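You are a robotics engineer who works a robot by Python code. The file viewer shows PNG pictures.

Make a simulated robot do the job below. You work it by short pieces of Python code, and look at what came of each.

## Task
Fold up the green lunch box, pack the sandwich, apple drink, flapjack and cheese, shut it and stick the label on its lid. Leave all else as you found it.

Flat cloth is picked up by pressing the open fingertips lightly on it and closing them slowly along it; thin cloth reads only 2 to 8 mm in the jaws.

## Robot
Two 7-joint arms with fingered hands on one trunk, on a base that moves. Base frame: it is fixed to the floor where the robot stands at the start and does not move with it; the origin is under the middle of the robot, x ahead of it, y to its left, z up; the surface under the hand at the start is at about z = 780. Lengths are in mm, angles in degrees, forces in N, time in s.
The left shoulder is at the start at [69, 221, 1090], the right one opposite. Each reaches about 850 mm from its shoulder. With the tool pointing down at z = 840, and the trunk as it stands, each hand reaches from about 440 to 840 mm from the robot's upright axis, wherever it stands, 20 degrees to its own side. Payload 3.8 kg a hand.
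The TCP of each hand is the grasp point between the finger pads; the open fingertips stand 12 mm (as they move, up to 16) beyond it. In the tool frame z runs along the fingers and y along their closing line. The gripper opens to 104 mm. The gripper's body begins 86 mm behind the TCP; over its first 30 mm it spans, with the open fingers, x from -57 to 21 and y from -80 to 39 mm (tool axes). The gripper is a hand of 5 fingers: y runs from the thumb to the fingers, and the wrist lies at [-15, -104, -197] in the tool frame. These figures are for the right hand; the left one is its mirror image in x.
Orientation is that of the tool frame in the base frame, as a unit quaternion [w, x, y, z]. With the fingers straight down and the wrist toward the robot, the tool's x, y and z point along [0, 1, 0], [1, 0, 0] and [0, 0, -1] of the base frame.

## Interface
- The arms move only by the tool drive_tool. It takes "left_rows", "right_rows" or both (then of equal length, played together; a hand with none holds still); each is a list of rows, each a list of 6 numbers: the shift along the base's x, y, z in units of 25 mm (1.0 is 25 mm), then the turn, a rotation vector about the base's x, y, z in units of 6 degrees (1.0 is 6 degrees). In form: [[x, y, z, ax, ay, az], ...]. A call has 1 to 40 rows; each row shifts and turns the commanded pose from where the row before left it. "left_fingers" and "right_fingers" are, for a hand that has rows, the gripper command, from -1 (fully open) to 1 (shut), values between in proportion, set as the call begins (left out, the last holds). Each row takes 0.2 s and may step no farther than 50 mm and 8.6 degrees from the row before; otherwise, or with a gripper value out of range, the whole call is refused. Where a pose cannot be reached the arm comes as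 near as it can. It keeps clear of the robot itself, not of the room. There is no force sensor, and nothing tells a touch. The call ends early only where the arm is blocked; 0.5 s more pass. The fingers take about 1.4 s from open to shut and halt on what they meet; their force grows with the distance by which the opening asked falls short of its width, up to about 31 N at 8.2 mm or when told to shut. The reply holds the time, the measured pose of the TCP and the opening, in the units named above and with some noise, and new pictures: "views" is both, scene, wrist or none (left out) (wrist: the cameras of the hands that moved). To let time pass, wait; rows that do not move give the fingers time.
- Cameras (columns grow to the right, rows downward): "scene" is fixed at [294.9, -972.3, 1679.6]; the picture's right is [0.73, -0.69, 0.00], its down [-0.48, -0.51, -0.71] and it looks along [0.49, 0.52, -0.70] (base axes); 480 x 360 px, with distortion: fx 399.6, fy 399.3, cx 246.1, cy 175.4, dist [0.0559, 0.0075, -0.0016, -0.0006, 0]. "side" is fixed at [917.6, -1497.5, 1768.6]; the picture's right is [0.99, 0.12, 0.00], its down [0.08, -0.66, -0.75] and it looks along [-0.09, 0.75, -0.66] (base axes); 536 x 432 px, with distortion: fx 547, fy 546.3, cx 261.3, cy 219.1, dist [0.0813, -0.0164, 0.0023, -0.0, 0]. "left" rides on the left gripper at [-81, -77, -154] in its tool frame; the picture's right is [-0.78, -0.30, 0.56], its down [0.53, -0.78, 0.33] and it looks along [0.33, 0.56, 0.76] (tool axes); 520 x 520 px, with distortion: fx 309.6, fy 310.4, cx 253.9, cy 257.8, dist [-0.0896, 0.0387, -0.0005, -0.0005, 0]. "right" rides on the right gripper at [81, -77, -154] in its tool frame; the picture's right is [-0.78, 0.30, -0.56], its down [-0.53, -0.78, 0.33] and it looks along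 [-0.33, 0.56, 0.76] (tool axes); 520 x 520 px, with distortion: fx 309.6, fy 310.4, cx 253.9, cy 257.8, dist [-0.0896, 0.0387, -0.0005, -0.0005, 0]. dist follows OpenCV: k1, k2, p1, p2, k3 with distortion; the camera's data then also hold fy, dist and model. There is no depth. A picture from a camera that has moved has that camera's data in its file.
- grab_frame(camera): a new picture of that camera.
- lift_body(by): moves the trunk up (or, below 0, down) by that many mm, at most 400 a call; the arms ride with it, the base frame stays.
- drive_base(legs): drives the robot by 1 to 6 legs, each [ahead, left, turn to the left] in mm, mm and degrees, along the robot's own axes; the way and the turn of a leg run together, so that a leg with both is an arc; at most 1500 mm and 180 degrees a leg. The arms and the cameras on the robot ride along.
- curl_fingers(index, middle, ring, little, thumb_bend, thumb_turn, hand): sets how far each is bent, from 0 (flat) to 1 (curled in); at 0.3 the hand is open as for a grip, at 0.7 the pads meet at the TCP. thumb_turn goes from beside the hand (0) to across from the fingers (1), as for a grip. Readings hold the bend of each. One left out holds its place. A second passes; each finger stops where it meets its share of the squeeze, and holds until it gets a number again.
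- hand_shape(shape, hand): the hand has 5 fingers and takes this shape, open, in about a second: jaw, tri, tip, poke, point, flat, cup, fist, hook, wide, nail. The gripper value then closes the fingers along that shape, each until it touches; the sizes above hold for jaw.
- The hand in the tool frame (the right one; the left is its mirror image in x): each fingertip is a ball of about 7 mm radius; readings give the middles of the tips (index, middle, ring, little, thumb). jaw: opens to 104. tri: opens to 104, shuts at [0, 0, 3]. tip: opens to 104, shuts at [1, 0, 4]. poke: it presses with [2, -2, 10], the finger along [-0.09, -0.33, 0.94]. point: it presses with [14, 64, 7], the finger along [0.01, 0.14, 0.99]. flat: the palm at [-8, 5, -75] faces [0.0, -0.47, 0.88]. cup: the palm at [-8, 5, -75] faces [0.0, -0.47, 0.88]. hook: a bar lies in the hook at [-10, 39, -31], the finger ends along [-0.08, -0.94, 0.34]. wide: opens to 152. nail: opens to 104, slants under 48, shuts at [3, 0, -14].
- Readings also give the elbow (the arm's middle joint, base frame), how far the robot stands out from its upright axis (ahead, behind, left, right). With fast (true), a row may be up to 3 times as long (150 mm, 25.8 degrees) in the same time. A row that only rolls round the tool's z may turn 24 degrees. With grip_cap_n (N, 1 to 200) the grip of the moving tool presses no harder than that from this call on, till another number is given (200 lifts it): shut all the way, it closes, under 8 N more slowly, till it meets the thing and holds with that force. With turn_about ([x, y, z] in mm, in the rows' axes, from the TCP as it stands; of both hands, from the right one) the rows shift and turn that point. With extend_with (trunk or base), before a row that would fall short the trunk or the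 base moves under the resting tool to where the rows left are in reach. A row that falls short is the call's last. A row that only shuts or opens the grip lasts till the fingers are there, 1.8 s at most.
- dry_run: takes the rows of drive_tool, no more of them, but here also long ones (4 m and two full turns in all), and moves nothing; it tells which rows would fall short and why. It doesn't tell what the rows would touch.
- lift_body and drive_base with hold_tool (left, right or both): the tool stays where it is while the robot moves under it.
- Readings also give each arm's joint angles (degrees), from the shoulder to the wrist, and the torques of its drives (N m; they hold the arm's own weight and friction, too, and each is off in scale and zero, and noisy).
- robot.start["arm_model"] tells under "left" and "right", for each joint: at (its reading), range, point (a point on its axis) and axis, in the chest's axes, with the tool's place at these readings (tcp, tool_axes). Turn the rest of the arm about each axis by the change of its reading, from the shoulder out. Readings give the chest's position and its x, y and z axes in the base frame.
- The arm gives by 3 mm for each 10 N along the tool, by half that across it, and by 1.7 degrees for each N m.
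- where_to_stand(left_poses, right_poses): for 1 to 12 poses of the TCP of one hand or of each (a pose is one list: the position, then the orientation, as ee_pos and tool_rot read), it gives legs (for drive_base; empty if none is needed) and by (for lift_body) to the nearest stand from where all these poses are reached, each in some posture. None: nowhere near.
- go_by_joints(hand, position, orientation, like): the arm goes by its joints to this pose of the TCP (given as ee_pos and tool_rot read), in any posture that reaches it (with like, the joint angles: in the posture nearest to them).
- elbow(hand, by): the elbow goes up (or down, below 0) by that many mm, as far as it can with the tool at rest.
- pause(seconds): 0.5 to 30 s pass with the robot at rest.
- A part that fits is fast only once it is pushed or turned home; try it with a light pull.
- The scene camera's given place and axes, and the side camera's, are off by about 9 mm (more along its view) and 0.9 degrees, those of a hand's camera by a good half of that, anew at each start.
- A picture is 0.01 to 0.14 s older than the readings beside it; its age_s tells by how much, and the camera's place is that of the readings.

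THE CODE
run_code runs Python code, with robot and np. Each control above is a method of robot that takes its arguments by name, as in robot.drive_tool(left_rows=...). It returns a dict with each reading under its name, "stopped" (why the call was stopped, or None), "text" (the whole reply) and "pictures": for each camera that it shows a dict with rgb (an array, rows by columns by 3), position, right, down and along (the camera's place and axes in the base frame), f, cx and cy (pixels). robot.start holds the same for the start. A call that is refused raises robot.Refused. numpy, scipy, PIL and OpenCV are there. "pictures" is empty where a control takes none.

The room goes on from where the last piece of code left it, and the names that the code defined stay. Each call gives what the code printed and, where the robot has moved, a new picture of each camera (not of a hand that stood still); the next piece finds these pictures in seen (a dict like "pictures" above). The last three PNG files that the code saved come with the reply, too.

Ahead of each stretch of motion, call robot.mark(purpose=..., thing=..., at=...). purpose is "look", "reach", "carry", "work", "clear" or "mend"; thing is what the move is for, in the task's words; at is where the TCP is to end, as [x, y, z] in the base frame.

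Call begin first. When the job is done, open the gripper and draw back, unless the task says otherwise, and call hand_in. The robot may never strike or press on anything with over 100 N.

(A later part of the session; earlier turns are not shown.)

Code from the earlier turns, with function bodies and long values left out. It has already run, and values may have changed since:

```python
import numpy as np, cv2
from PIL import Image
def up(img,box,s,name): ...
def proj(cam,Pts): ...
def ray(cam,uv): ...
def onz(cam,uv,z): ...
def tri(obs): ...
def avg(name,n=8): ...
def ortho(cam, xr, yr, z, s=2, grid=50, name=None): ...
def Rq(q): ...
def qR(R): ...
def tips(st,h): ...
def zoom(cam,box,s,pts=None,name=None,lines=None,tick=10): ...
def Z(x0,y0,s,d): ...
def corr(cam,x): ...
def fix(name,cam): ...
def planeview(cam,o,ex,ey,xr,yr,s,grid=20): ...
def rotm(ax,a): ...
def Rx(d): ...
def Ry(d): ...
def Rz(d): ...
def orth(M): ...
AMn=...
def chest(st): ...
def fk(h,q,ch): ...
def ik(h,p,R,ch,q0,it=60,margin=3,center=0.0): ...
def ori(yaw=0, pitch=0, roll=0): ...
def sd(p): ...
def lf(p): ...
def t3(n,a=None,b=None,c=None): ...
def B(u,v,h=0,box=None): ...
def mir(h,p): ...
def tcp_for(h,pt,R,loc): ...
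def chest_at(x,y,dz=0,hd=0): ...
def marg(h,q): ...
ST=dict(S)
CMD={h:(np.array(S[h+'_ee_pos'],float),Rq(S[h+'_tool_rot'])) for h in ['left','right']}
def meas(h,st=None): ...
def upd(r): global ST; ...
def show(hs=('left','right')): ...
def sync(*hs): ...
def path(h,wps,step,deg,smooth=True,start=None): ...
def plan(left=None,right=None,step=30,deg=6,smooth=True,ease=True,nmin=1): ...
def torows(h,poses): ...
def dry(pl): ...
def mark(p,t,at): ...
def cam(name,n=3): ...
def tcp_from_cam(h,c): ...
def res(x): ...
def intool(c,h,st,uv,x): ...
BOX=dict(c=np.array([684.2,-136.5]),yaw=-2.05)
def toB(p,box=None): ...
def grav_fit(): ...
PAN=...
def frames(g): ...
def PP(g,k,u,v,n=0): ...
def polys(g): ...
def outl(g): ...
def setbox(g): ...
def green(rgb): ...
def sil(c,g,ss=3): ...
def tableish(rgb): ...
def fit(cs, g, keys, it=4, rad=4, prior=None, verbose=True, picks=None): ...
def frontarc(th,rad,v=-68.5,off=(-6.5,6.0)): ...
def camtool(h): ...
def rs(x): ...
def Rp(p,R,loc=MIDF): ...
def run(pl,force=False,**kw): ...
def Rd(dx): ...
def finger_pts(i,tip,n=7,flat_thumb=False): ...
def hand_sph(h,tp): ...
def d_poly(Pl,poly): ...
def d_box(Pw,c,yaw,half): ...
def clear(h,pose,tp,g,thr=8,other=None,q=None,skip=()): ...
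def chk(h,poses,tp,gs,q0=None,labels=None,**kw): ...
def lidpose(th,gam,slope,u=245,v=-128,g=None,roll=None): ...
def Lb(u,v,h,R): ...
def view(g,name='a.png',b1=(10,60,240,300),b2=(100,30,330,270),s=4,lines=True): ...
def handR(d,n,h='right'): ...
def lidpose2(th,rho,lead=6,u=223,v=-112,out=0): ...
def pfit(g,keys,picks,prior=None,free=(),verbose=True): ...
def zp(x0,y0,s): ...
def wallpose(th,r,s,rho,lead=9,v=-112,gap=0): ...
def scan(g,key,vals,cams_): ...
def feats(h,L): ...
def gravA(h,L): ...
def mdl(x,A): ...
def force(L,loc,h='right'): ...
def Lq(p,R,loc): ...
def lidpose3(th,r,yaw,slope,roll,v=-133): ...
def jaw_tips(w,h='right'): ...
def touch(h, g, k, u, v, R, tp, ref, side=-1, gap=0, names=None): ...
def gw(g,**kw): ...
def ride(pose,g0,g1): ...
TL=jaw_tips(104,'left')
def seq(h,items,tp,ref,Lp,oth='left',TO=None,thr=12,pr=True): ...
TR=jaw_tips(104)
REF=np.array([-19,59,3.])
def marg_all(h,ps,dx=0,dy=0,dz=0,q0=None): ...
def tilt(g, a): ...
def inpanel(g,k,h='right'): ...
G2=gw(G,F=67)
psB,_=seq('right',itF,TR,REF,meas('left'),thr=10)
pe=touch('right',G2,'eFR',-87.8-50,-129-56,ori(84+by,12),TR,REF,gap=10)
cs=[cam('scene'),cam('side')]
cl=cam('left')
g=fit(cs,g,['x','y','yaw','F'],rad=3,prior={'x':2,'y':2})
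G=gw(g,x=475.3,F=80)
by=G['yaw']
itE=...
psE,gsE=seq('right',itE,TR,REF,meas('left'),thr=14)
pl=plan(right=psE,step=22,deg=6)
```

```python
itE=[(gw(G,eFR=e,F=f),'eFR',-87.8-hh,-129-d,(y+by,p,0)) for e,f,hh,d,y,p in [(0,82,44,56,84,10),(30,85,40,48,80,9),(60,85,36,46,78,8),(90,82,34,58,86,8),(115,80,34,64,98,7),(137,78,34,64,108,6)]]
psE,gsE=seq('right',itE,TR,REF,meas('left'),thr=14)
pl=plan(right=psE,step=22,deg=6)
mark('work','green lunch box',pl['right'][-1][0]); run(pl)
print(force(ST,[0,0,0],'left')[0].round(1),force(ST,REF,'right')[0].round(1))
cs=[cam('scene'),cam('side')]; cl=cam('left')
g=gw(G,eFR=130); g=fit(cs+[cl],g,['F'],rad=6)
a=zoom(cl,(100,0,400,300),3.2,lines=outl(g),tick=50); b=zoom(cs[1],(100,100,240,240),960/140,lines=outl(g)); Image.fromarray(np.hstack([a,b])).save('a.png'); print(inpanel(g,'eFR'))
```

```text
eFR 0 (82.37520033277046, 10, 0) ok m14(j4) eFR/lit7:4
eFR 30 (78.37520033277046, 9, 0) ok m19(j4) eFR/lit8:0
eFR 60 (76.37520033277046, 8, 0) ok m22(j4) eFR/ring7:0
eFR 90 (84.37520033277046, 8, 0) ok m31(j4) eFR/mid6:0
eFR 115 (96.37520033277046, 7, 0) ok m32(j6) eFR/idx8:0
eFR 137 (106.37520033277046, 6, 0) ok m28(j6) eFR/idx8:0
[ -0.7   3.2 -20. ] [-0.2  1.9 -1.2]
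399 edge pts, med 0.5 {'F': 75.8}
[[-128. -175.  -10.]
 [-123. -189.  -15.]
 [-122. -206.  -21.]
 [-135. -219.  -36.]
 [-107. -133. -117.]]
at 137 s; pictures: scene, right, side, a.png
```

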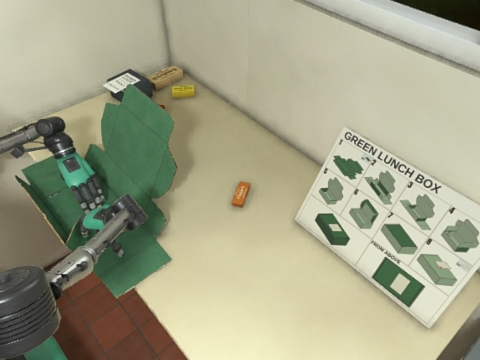

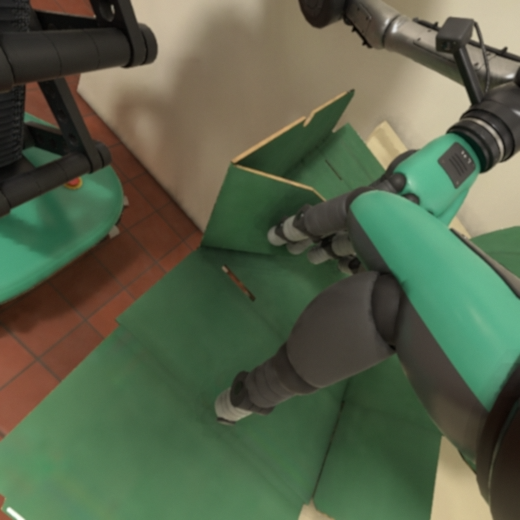

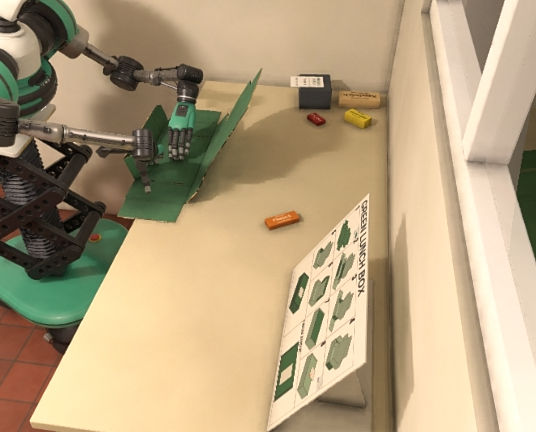

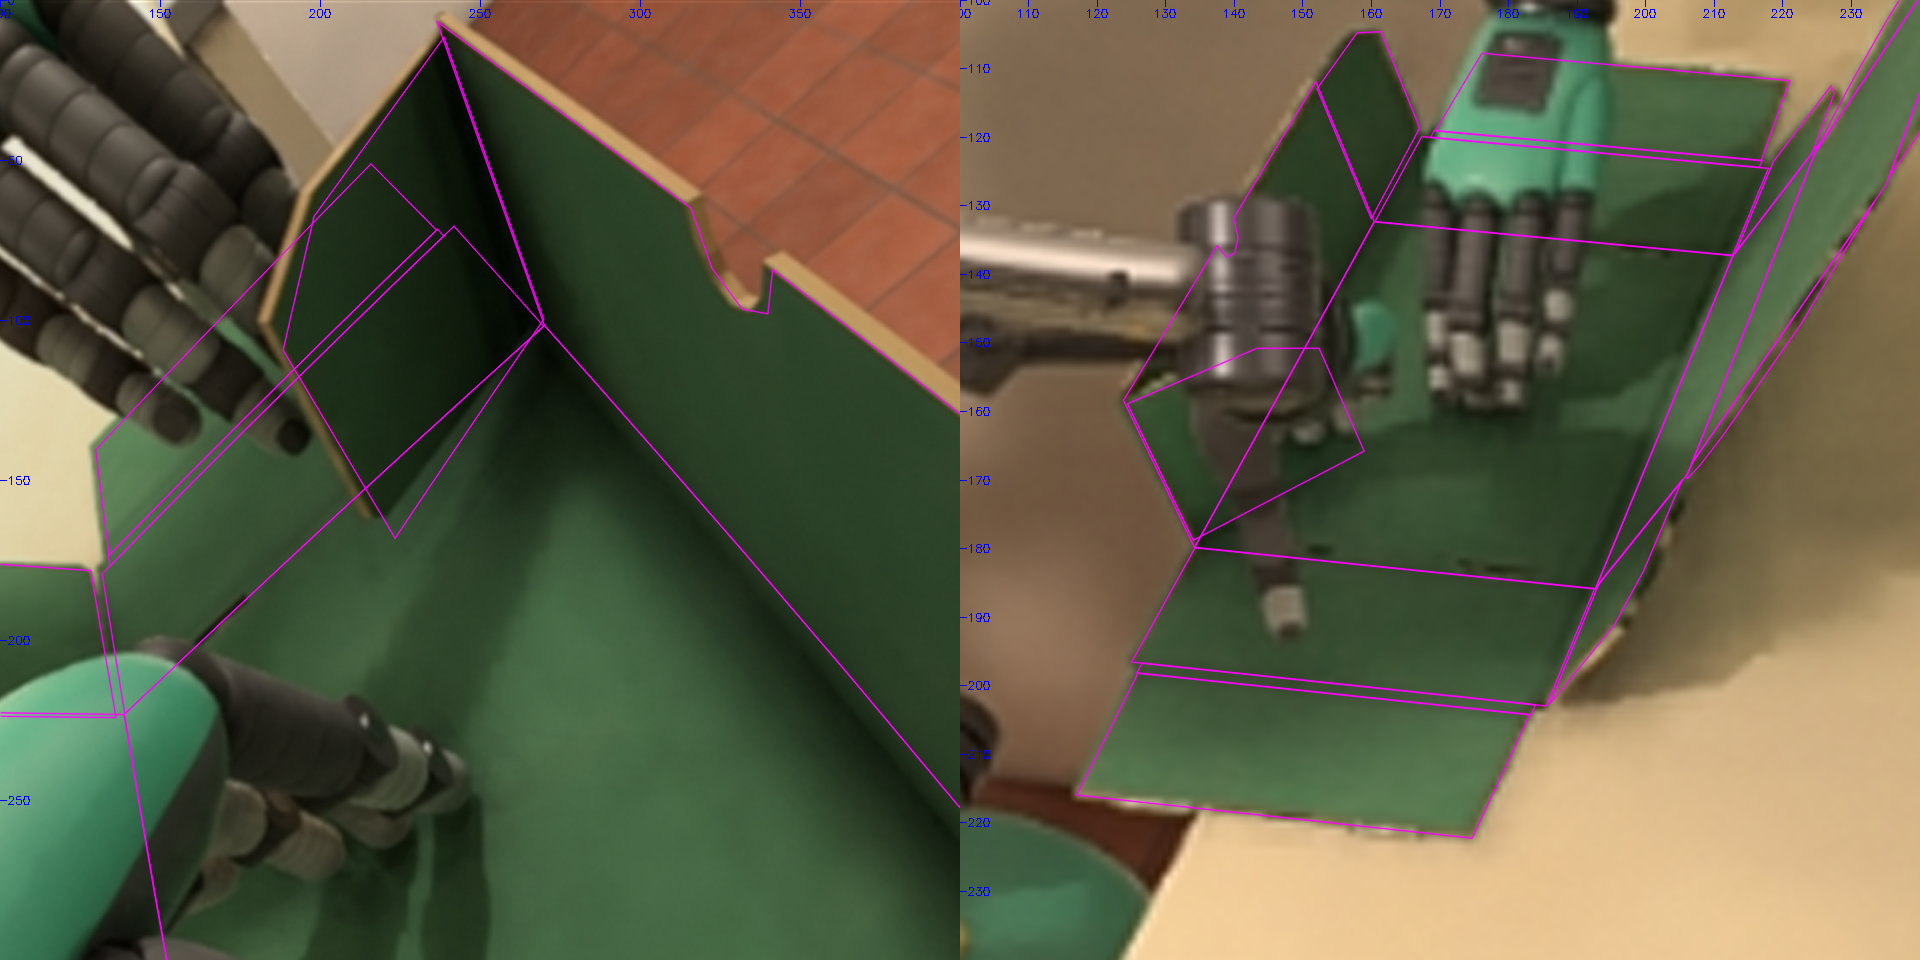

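```python
G=gw(G,eFR=72,F=77); 
def RB(u,v,h,yaw,pitch,roll=0,loc=None,hand='right'):
    R=ori(yaw+BOX['yaw'],pitch,roll); return (tcp_for(hand,B(u,v,h),R,REF if loc is None else loc),R)
print(toB(CMD['right'][0]+CMD['right'][1]@REF).round(0))
wp=[RB(-40,-140,45,102,7),RB(-15,-195,48,96,8),RB(70,-236,48,94,8),RB(150,-238,46,94,8),RB(172,-200,44,94,8)]
pl=plan(right=wp,step=30,deg=6); print(len(pl['right']))
chk('right',pl['right'],TR,G,thr=14)
itK=[(gw(G,eKR=e,K=k),'eKR',87.8+hh,-129-d,(y+by,p,0)) for e,k,hh,d,y,p in [(8,66,44,62,94,8),(30,74,42,62,96,8),(60,76,38,62,98,8),(90,68,30,60,90,8),(115,60,26,64,78,7),(137,56,24,64,66,6)]]
psK,gsK=seq('right',itK,TR,REF,meas('left'),thr=14)
for (p,R),g_ in zip(psK,gsK):
    Rk,tk=frames(g_)['eKR']; print(toB(p+R@REF).round(0),((p+TR@R.T-tk)@Rk)[:4].round(0).tolist(), toB(p+R@TR[4]).round(0))
for k in (70,80,85,90): print(k,clear('left',meas('left'),TL,gw(G,K=k),thr=25,q=np.array(ST['left_joint angles'])))
```

```text
[-38. -96.  47.]
12
0 ok m9(j1) eFR/idx4:5
1 ok m11(j1) eFR/mid8:-5
2 ok m13(j1) eFR/ring7:4
3 ok m13(j1) 
4 ok m10(j1) 
5 ok m6(j1) 
6 ok m1(j1) 
7 ok m1(j1) 
8 SHORT 11 4 m1(j1) 
9 SHORT 19 7 m1(j1) 
10 SHORT 24 8 m1(j1) 
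11 SHORT 25 9 m1(j1) 
eKR 8 (92.37520033277046, 8, 0) SHORT 18 7 m1(j1) eKR/idx5:4 table/th8:3
eKR 30 (94.37520033277046, 8, 0) SHORT 3 1 m1(j1) eKR/idx6:1
eKR 60 (96.37520033277046, 8, 0) ok m1(j1) eKR/mid6:0
eKR 90 (88.37520033277046, 8, 0) ok m5(j1) eKR/mid6:0
eKR 115 (76.37520033277046, 7, 0) ok m9(j1) eKR/ring8:0
eKR 137 (64.37520033277046, 6, 0) ok m14(j1) eKR/ring8:0
[ 142. -197.   26.] [[122.0, -197.0, -27.0], [127.0, -193.0, -42.0], [137.0, -189.0, -55.0], [161.0, -192.0, -63.0]] [ 131. -315.   11.]
[  98. -200.   42.] [[123.0, -206.0, -15.0], [126.0, -196.0, -28.0], [134.0, -187.0, -40.0], [157.0, -184.0, -50.0]] [  91. -318.   27.]
[  54. -176.   49.] [[120.0, -214.0, -11.0], [123.0, -198.0, -16.0], [130.0, -184.0, -21.0], [152.0, -176.0, -29.0]] [  51. -295.   34.]
[  43. -142.   52.] [[108.0, -212.0, -14.0], [114.0, -196.0, -13.0], [123.0, -182.0, -13.0], [147.0, -175.0, -18.0]] [  24. -259.   37.]
[  47. -111.   55.] [[101.0, -214.0, -15.0], [109.0, -200.0, -11.0], [120.0, -187.0, -9.0], [144.0, -181.0, -15.0]] [   4. -222.   42.]
[ 59. -89.  50.] [[99.0, -213.0, -18.0], [107.0, -200.0, -12.0], [118.0, -187.0, -9.0], [141.0, -180.0, -16.0]] [  -7. -189.   39.]
70 base/th8:-1 SL/th8:21 table/th8:2
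80 base/th8:-1 SL/th8:21 table/th8:2
85 base/th8:-1 SL/th8:21 table/th8:2
90 base/th8:-1 lid/wrist:15 dL/wrist:9 SL/th8:21 table/th8:2
at 137 s; pictures: none, as the robot has not moved
```

```python
show(['right']); print(AMn['right']['rng'])
wp2=wp+[RB(146,-197,38,92,8)]+psK[1:]
pl=plan(right=wp2,step=30,deg=6); dry(pl)
q=np.array([40.5, 43.3, -11.9, 91.3, 97.3, -74.6, -89.9])
for p,R in [CMD['right']]+wp2:
    q,ep,er,pts=ik('right',p,R,chest(ST),q,margin=1,center=0.3,it=120); print(q.round(0),round(ep,1),marg('right',q),pts[3].round(0))
```

```text
right tcp [ 436.8 -292.5  825.9] err [ 3.9 -3.6  3. ] rot err [ 0.2 -0.7 -0.1] w 101.6 jaw bend [0.31, 0.3, 0.3, 0.34, 0.3, 0.97] 
   q [-53.7, 129.0, 44.9, 99.2, 152.1, -55.1, -94.5] tq [14.18, 1.66, 7.77, -0.54, 0.85, 0.02, 0.07] elb [239.1, -568.5, 1152.5]
[[ -66.  170.]
 [ -23.  147.]
 [-147.  147.]
 [   2.  144.]
 [-164.  164.]
 [-115.  115.]
 [-172.  172.]]
dry: right hand would fall short: row 9, 10, 11 (row 9: joint 1, 5 at its end (1 is at the shoulder); short by 19.0 mm and 0.0 degrees; another posture of the arm reaches the last pose; with extend_with the robot looks for a place from which the rows are in reach)
right fingertips at the last pose, as now bent (base frame): [[511.0, -215.0, 832.0], [527.0, -222.0, 831.0], [542.0, -229.0, 835.0], [552.0, -242.0, 852.0], [466.0, -324.0, 820.0]]
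[ 56.  50. -44.  99. 104. -86. -69.] 0.0 (np.float64(29.10391147063146), 6) [ 200. -567.  960.]
[ 51.  60. -42. 102. 109. -81. -71.] 0.0 (np.float64(34.329411270731285), 6) [ 165. -598.  979.]
[ 49.  64. -38.  96. 113. -81. -75.] 0.0 (np.float64(34.00233791144656), 6) [ 150. -610.  990.]
[ 65.  52. -45.  69. 109. -90. -84.] 0.0 (np.float64(25.08821508581211), 6) [ 214. -573.  990.]
[  86.   28.  -48.   20.   97.  -98. -103.] 0.0 (np.float64(16.73926580469582), 6) [ 308. -471. 1035.]
[ 84.  24. -42.  23.  91. -96. -98.] 8.2 (np.float64(19.352245620505926), 6) [ 312. -457. 1028.]
[ 76.  33. -46.  42.  99. -92. -89.] 0.0 (np.float64(22.944668975007545), 6) [ 285. -497.  999.]
[ 71.  43. -49.  60. 106. -91. -85.] 0.0 (np.float64(24.368271659108473), 6) [ 249. -540.  990.]
[ 66.  50. -49.  76. 110. -86. -79.] 0.0 (np.float64(28.56857715590857), 6) [ 219. -567.  987.]
[ 60.  54. -47.  90. 107. -76. -66.] 0.0 (np.float64(38.60054827030228), 6) [ 198. -580.  980.]
[ 57.  56. -46. 101.  99. -66. -47.] 0.0 (np.float64(42.61755242384734), 4) [ 186. -586.  978.]
[ 57.  56. -49. 108.  86. -59. -26.] 0.0 (np.float64(35.954934714142766), 4) [ 187. -585.  976.]
at 139 s; pictures: scene, side
```

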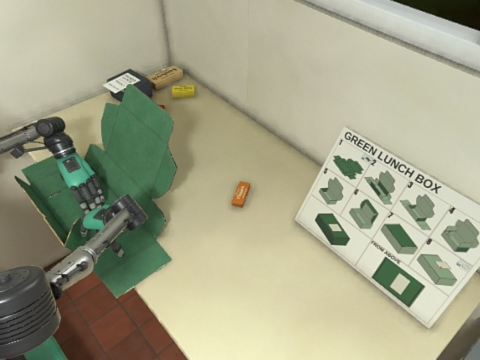

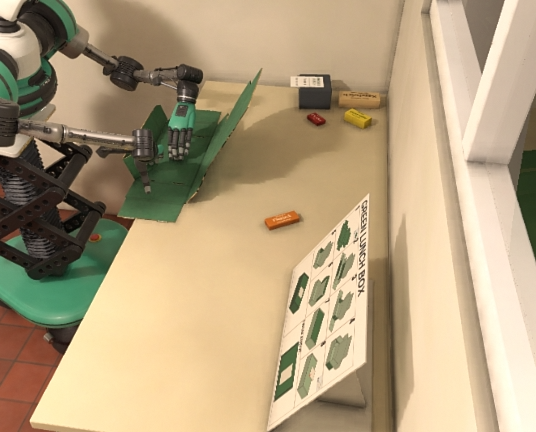

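```python
wp=[RB(-38,-145,46,100,7),RB(-12,-200,48,90,8),RB(70,-236,48,76,8),RB(150,-240,46,66,8),RB(168,-208,42,66,8)]
itK=[(gw(G,eKR=e,K=k),'eKR',87.8+hh,-129-d,(y+by,p,0)) for e,k,hh,d,y,p in [(8,66,52,70,68,8),(30,74,46,66,76,8),(60,76,38,58,86,8),(90,68,30,58,86,8),(115,60,26,62,76,7),(137,56,24,62,66,6)]]
psK,gsK=seq('right',itK,TR,REF,meas('left'),thr=14)
for (p,R),g_ in zip(psK,gsK):
    Rk,tk=frames(g_)['eKR']; print(toB(p+R@REF).round(0),((p+TR@R.T-tk)@Rk)[:4].round(0).tolist(), toB(p+R@TR[4]).round(0))
pl=plan(right=wp,step=30,deg=6); chk('right',pl['right'],TR,G,thr=14)
pl=plan(right=wp+psK,step=30,deg=6); print(len(pl['right'])); dry(pl)
```

```text
eKR 8 (66.37520033277046, 8, 0) ok m1(j1) eKR/idx5:7 IR/th8:12 table/th8:8
eKR 30 (74.37520033277046, 8, 0) ok m2(j1) eKR/idx6:4
eKR 60 (84.37520033277046, 8, 0) ok m4(j1) eKR/idx7:0
eKR 90 (84.37520033277046, 8, 0) ok m6(j1) eKR/mid6:0
eKR 115 (74.37520033277046, 7, 0) ok m10(j1) eKR/ring8:0
eKR 137 (64.37520033277046, 6, 0) ok m13(j1) eKR/ring8:0
[ 149. -206.   31.] [[130.0, -194.0, -32.0], [136.0, -197.0, -47.0], [145.0, -201.0, -60.0], [168.0, -211.0, -66.0]] [  87. -307.   16.]
[ 104. -207.   45.] [[127.0, -202.0, -19.0], [130.0, -197.0, -34.0], [138.0, -193.0, -49.0], [160.0, -197.0, -61.0]] [  57. -316.   30.]
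[  60. -178.   48.] [[120.0, -207.0, -11.0], [123.0, -194.0, -19.0], [130.0, -181.0, -28.0], [152.0, -175.0, -38.0]] [  32. -294.   33.]
[  45. -143.   51.] [[108.0, -210.0, -13.0], [114.0, -194.0, -13.0], [123.0, -180.0, -14.0], [146.0, -173.0, -21.0]] [  18. -258.   36.]
[  49. -111.   54.] [[102.0, -212.0, -14.0], [109.0, -198.0, -10.0], [119.0, -185.0, -9.0], [143.0, -179.0, -15.0]] [   1. -221.   41.]
[ 60. -91.  49.] [[99.0, -211.0, -18.0], [107.0, -198.0, -12.0], [118.0, -185.0, -9.0], [141.0, -178.0, -16.0]] [  -6. -190.   38.]
0 ok m9(j1) eFR/idx4:5
1 ok m12(j1) eFR/idx7:-5
2 ok m14(j1) eFR/ring7:5
3 ok m16(j1) 
4 ok m15(j1) 
5 ok m12(j1) 
6 ok m8(j1) 
7 ok m4(j1) 
8 ok m1(j1) eKR/idx8:11
9 ok m1(j1) eKR/idx7:10
10 ok m1(j1) eKR/idx6:10
19
dry: every row is in reach
right fingertips at the last pose, as now bent (base frame): [[510.0, -221.0, 828.0], [528.0, -224.0, 830.0], [543.0, -230.0, 834.0], [553.0, -244.0, 852.0], [467.0, -326.0, 819.0]]
at 141 s; pictures: scene, side
```

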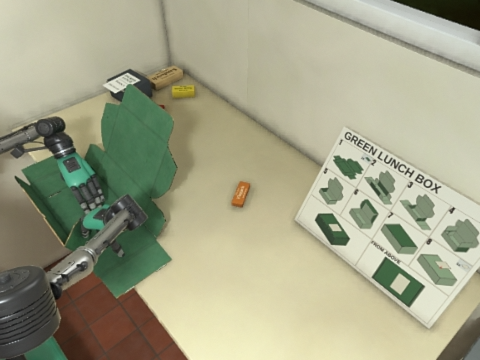

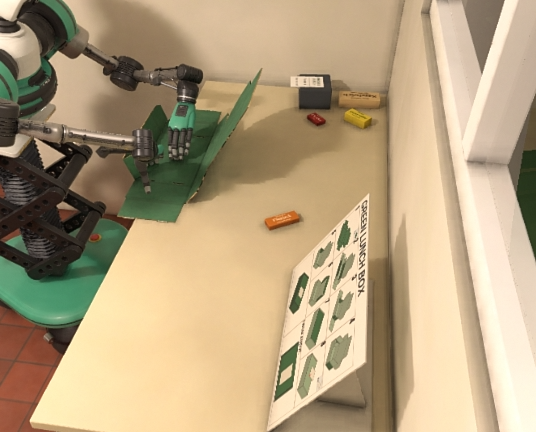

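```python
def follow(h,poses,tp,g,key,panels,v0,vmax,st=1.0):
    # the hinge angle that each pose forces, and where the hand touches
    P_,rr,nm=hand_sph(h,tp); v=v0; o=[]
    for p,R in poses:
        W=p+P_@R.T
        while True:
            Fm=frames(gw(g,**{key:v})); best=(1e9,)
            for k in panels:
                L=(W-Fm[k][1])@Fm[k][0]; d=d_poly(L,PAN[k][3])-rr-1.3; i=d.argmin()
                if d[i]<best[0]: best=(d[i],k,nm[i],L[i])
            if best[0]>=0 or v>=vmax: break
            v+=st
        o.append('%.0f[%s %s %.0f,%.0f,%.0f d%.0f]'%(v,best[1],best[2],*best[3],best[0]))
    return o
wp=[RB(-38,-145,46,100,7),RB(-12,-200,48,90,8),RB(70,-236,48,76,8),RB(150,-238,46,66,8),RB(170,-200,42,66,8)]
wk=[RB(140,-192,38,68,8),RB(102,-188,42,76,8),RB(66,-168,46,86,8),RB(48,-141,50,86,8),RB(50,-111,53,76,7),RB(60,-88,50,66,6)]
pl=plan(right=wp+wk,step=14,deg=3); ps=pl['right']; i0=int(np.argmin([np.linalg.norm(p-wp[-1][0]) for p,R in ps]))
for K_ in (50,60,72,85): print(K_,follow('right',ps[i0::2],TR,gw(G,K=K_),'eKR',['eKR'],0,170))
print([clear('right',p,TR,G,thr=12,skip=('eKR','eFR')) for p in ps[i0-4::2]])
```

```text
50 ['0[eKR idx7 164,-191,-12 d5]', '31[eKR idx4 161,-200,-6 d1]', '48[eKR idx4 145,-213,-11 d1]', '55[eKR idx5 127,-217,-8 d0]', '69[eKR mid5 129,-210,-11 d1]', '86[eKR mid6 112,-209,-10 d0]', '101[eKR mid7 103,-204,-9 d0]', '114[eKR mid7 106,-206,-9 d0]', '128[eKR ring8 112,-189,-10 d1]', '137[eKR ring8 113,-189,-9 d1]']
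60 ['0[eKR idx6 169,-192,-19 d13]', '20[eKR idx5 159,-189,-10 d0]', '41[eKR idx4 154,-207,-9 d0]', '53[eKR idx5 138,-211,-10 d0]', '67[eKR idx6 121,-212,-11 d1]', '86[eKR mid6 125,-203,-10 d1]', '102[eKR mid7 116,-200,-10 d1]', '116[eKR ring8 119,-183,-9 d0]', '131[eKR ring8 121,-184,-9 d1]', '141[eKR ring8 121,-185,-9 d1]']
72 ['0[eKR idx5 173,-195,-30 d24]', '6[eKR idx5 160,-188,-10 d1]', '32[eKR idx5 154,-192,-11 d1]', '48[eKR idx5 149,-203,-10 d1]', '64[eKR idx6 136,-205,-10 d1]', '85[eKR mid6 140,-194,-10 d0]', '103[eKR mid7 130,-193,-9 d0]', '120[eKR ring8 129,-176,-9 d0]', '137[eKR ring8 130,-178,-9 d1]', '147[eKR ring8 130,-180,-9 d0]']
85 ['0[eKR idx4 173,-200,-44 d38]', '0[eKR idx4 166,-193,-16 d9]', '18[eKR idx5 157,-188,-10 d0]', '39[eKR idx6 148,-190,-10 d1]', '59[eKR idx7 138,-192,-9 d0]', '84[eKR mid6 153,-181,-10 d1]', '106[eKR mid6 155,-183,-9 d0]', '130[eKR lit8 159,-151,-9 d0]', '157[eKR lit8 158,-154,-9 d0]', '170[eKR lit8 157,-158,-9 d0]']
['', '', '', '', '', '', '', '', '', '', '', '']
at 141 s; pictures: none, as the robot has not moved
```

```python
wp=[RB(-38,-145,46,100,7),RB(-12,-200,48,90,8),RB(70,-236,48,76,8),RB(150,-238,46,66,8),RB(172,-196,42,66,8)]
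wk=[RB(142,-185,38,68,8),RB(108,-176,42,76,8),RB(76,-159,46,86,8),RB(58,-138,50,86,8),RB(56,-112,53,76,7),RB(63,-90,50,66,6)]
pl=plan(right=wp+wk,step=14,deg=3); ps=pl['right']; i0=int(np.argmin([np.linalg.norm(p-wp[-1][0]) for p,R in ps]))
for K_ in (50,60,72): print(K_,follow('right',ps[i0::2],TR,gw(G,K=K_),'eKR',['eKR'],0,170))
print([clear('right',p,TR,G,thr=12,skip=('eFR',)) for p in ps[i0-5:i0+2]])
pl=plan(right=wp,step=30,deg=6)
mark('reach','green lunch box',pl['right'][-1][0]); run(pl)
show(['right'])
cs=[cam('scene'),cam('side')]; cl=cam('left'); cr=cam('right')
g=fit(cs,G,['K','F'],rad=4)
a=zoom(cl,(0,0,400,400),2.4,lines=outl(g),tick=50); b=zoom(cr,(0,0,520,520),960/520,lines=outl(g),tick=50); Image.fromarray(np.hstack([a,b])).save('a.png'); print(inpanel(g,'eKR'))
```

```text
50 ['0[eKR idx7 166,-189,-13 d7]', '28[eKR idx5 161,-185,-9 d0]', '50[eKR idx4 150,-201,-11 d1]', '60[eKR idx5 133,-202,-10 d0]', '71[eKR mid5 137,-197,-10 d1]', '88[eKR mid6 119,-200,-9 d0]', '103[eKR mid7 108,-198,-9 d0]', '115[eKR ring8 113,-183,-9 d0]', '128[eKR ring8 115,-184,-9 d0]', '137[eKR ring8 115,-186,-9 d0]']
60 ['0[eKR idx6 171,-191,-20 d15]', '15[eKR idx5 163,-182,-9 d1]', '43[eKR idx4 158,-193,-11 d1]', '56[eKR idx5 143,-196,-10 d0]', '68[eKR idx6 128,-198,-10 d0]', '88[eKR mid6 131,-193,-10 d0]', '104[eKR mid7 120,-194,-9 d1]', '118[eKR ring8 122,-178,-9 d1]', '132[eKR ring8 123,-180,-9 d0]', '141[eKR ring8 123,-182,-9 d0]']
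72 ['0[eKR idx5 174,-194,-31 d26]', '0[eKR idx5 163,-183,-11 d2]', '29[eKR idx4 164,-187,-8 d0]', '49[eKR idx5 152,-187,-10 d0]', '65[eKR idx6 139,-189,-10 d1]', '88[eKR mid6 143,-183,-10 d1]', '106[eKR mid7 133,-186,-9 d1]', '123[eKR ring8 131,-170,-9 d1]', '139[eKR ring8 131,-173,-9 d0]', '149[eKR ring8 130,-176,-9 d0]']
['', 'eKR/idx8:9', 'eKR/idx8:11', 'eKR/idx7:10', 'eKR/idx7:12', 'eKR/idx6:11', 'eKR/idx6:4']
right tcp [ 602.8 -380.3  819.5] err [ 3.7 -2.2  3.4] rot err [-0.3 -0.7 -0.3] w 102.2 jaw bend [0.3, 0.3, 0.3, 0.33, 0.3, 0.97] 
   q [-62.4, 132.6, 48.0, 71.5, 160.8, -43.7, -79.5] tq [16.42, 0.92, 7.7, -1.89, 0.68, 0.27, -0.02] elb [254.6, -557.2, 1125.4]
329 edge pts, med 0.25 {'K': 55.8, 'F': 71.5}
[[ 160. -188.  -30.]
 [ 169. -195.  -42.]
 [ 181. -201.  -54.]
 [ 201. -214.  -52.]
 [ 124. -297.   -3.]]
at 146 s; pictures: scene, right, side, a.png
```

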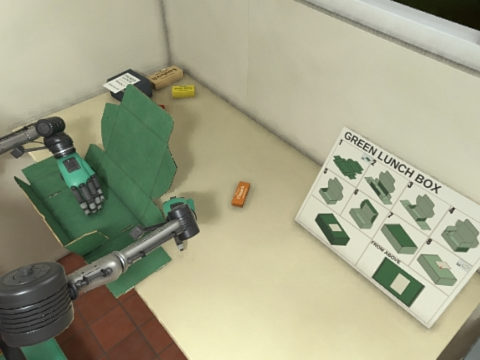

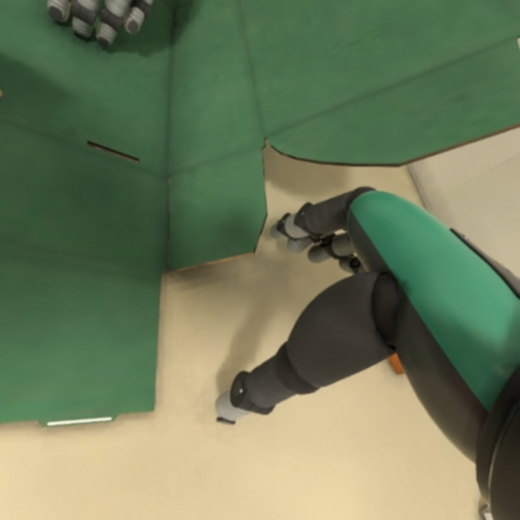

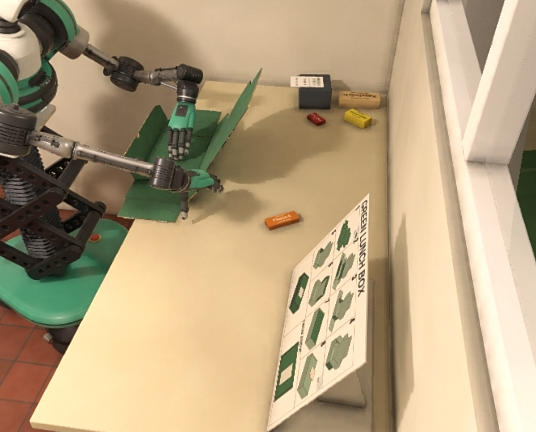

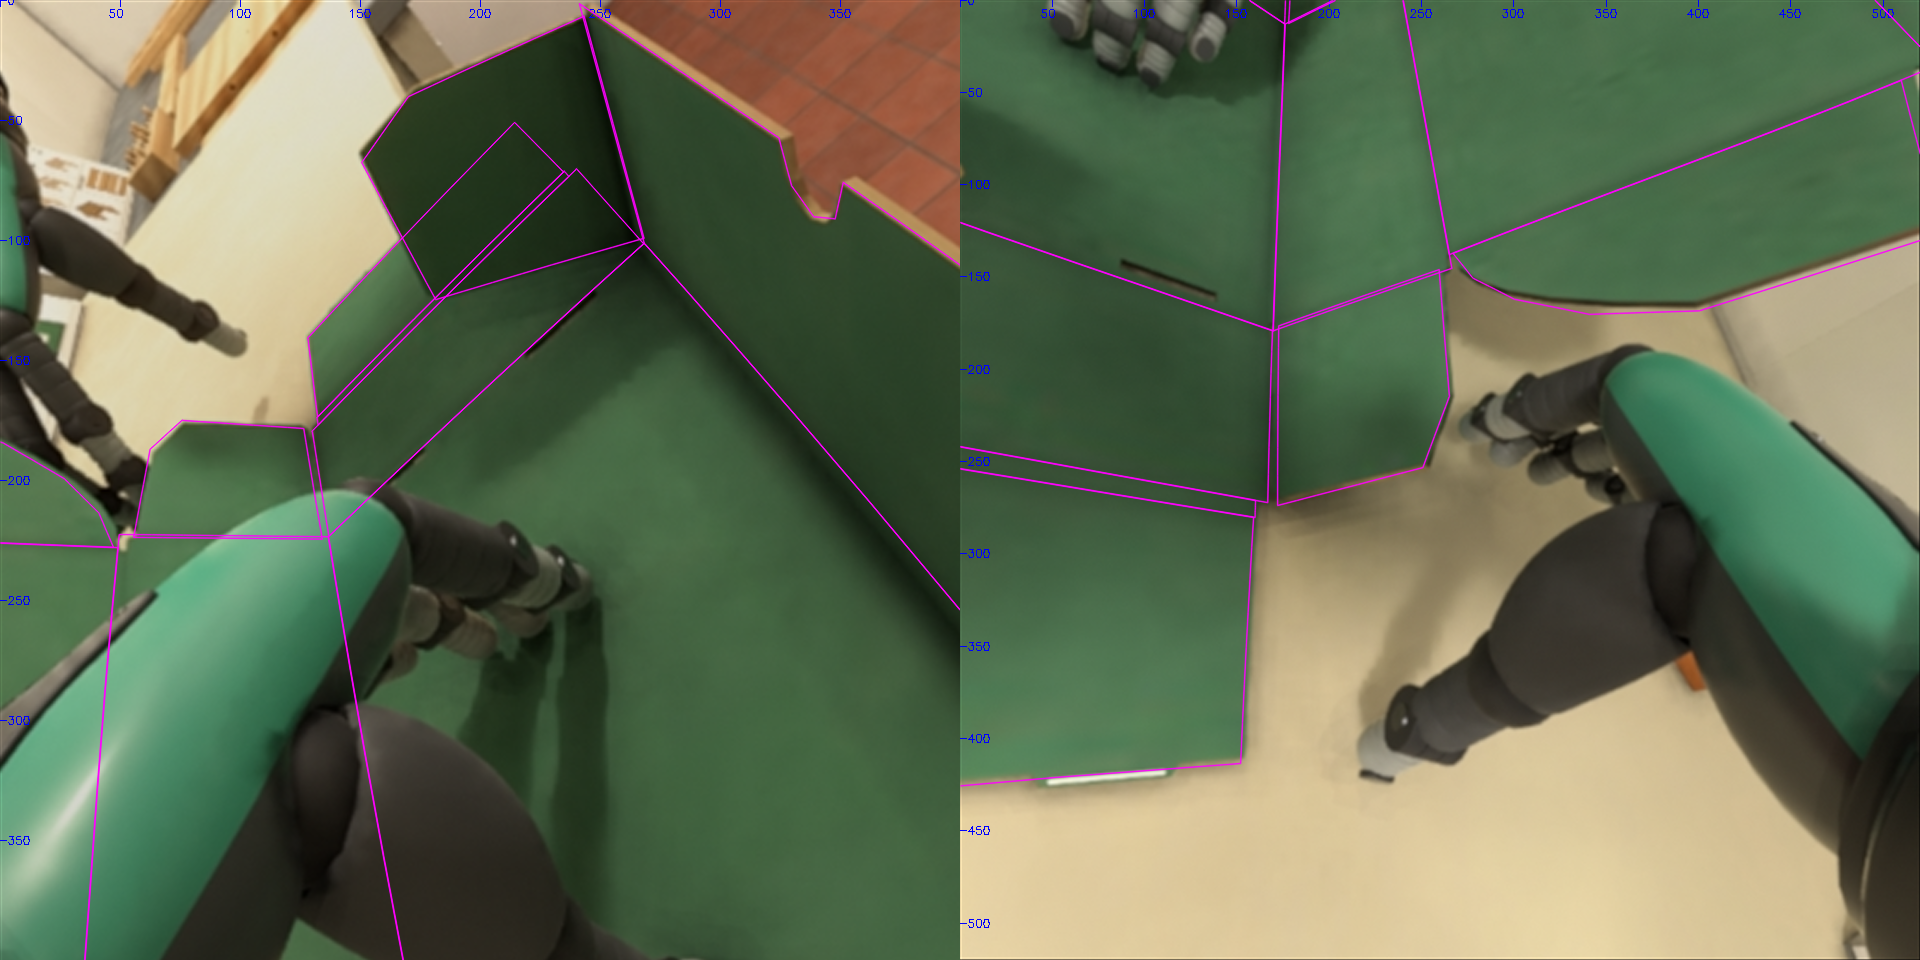

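```python
G=g
pl=plan(right=wk,step=20,deg=6)
mark('work','green lunch box',pl['right'][-1][0]); run(pl)
show(['right']); print(force(ST,[0,0,0],'left')[0].round(1),force(ST,REF,'right')[0].round(1))
cs=[cam('scene'),cam('side')]; cl=cam('left'); cr=cam('right')
g=gw(G,eKR=130); g['K']=float(scan(g,'K',np.arange(35,90,3),cs)); g=fit(cs,g,['K','F','lid'],rad=4)
def hv(g,name='a.png',bl=(0,0,520,520),br=(0,0,520,520)):
    a=zoom(cl,bl,960/(bl[3]-bl[1]),lines=outl(g),tick=50); b=zoom(cr,br,960/(br[3]-br[1]),lines=outl(g),tick=50); Image.fromarray(np.hstack([a[:959],b[:959]])).save(name)
hv(g); print(inpanel(g,'eKR'))
```

```text
right tcp [ 495.3 -272.2  828.6] err [ 2.2 -3.1  2.5] rot err [-0.3 -0.7 -0.1] w 101.3 jaw bend [0.31, 0.3, 0.3, 0.32, 0.3, 0.97] 
   q [-46.8, 130.3, 37.4, 106.9, 141.3, -21.8, -51.6] tq [14.29, 2.95, 7.62, -1.25, 0.28, 0.62, 0.08] elb [230.7, -568.1, 1175.7]
[ -1.5  -2.2 -18.1] [ 0.9  1.8 -1.8]
355 edge pts, med 2.25 {'K': 68.6, 'F': 71.5, 'lid': -6.9}
[[ 119. -206.   -5.]
 [ 124. -190.    0.]
 [ 132. -176.    3.]
 [ 153. -165.   -3.]
 [  92. -162. -111.]]
at 150 s; pictures: scene, right, left, side, a.png
```

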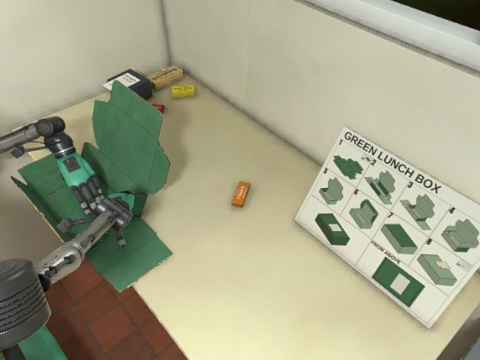

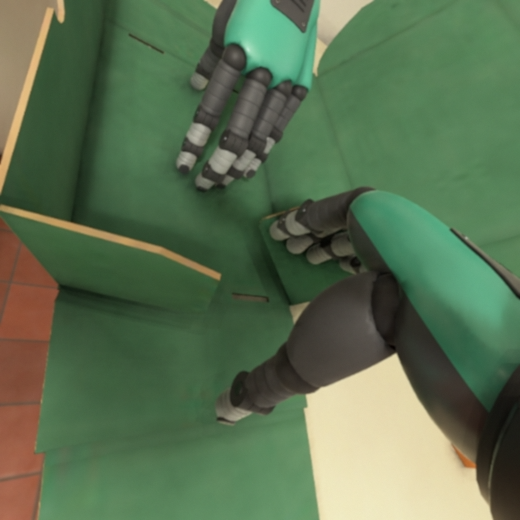

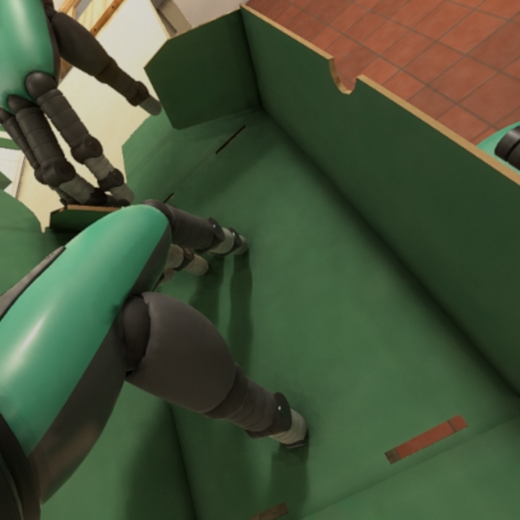

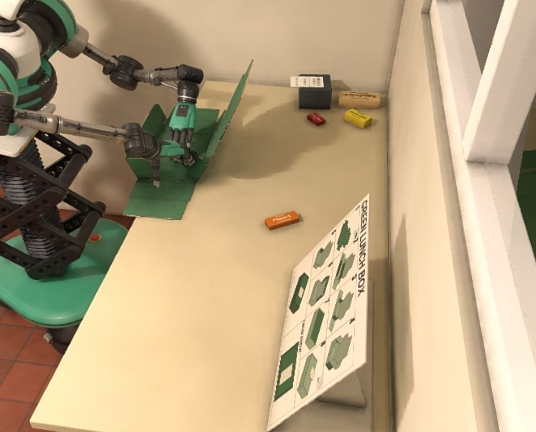

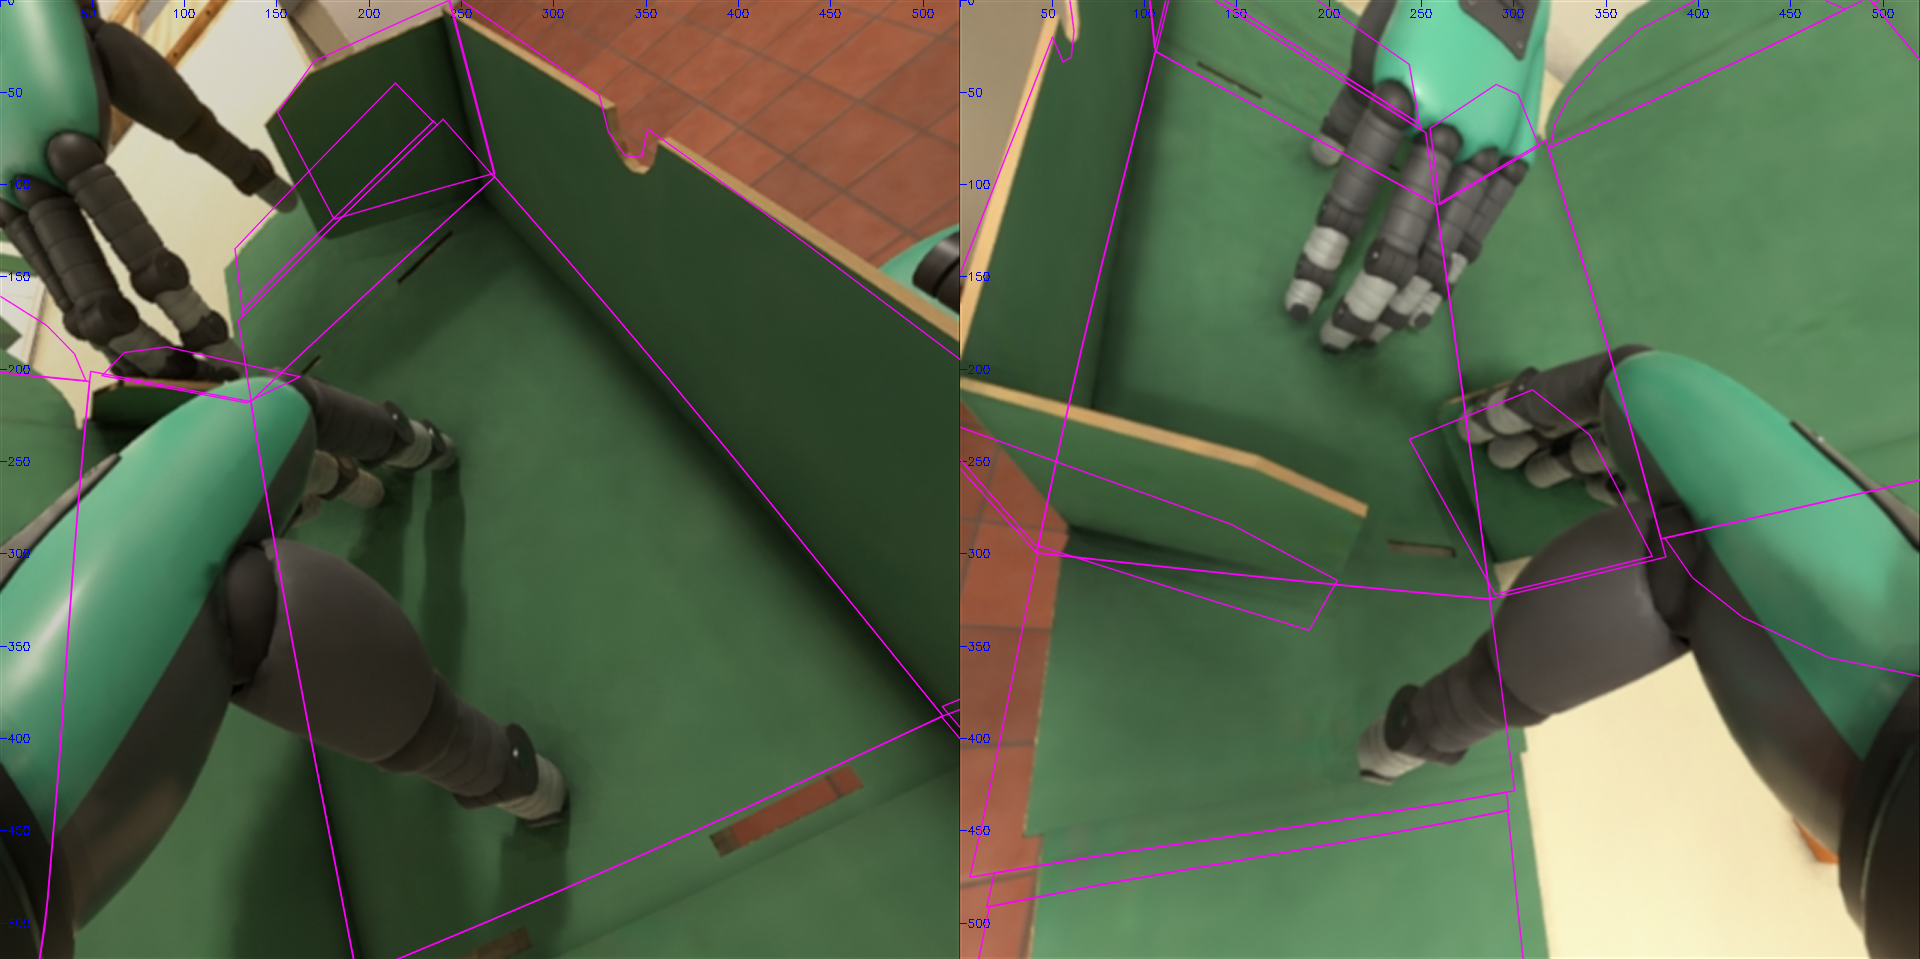

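```python
g=gw(G,eKR=130,K=64,y=G['y']+10,yaw=G['yaw']+1)
for i in range(2): g=fit(cs,g,['x','y','yaw','K','F'],rad=5)
g=fit(cs,g,['x','y','yaw','K','F','lid'],rad=3)
hv(g); view(g,'b.png'); print(inpanel(g,'eKR'),inpanel(g,'base','left'))
```

```text
384 edge pts, med 0.45 {'x': 477.5, 'y': -123.0, 'yaw': 0.7, 'K': 61.7, 'F': 71.2}
384 edge pts, med 0.46 {'x': 477.6, 'y': -123.0, 'yaw': 0.7, 'K': 61.7, 'F': 71.2}
392 edge pts, med 0.49 {'x': 477.4, 'y': -122.9, 'yaw': 0.8, 'K': 61.2, 'F': 71.4, 'lid': 3.7}
[[ 108. -206.  -19.]
 [ 115. -190.  -15.]
 [ 124. -176.  -13.]
 [ 146. -167.  -22.]
 [  75. -163. -124.]] [[-11. -20.   9.]
 [  4. -33.  10.]
 [ 22. -24.  11.]
 [ 37. -23.  29.]
 [  7.  98.   8.]]
at 150 s; pictures: a.png, b.png
```

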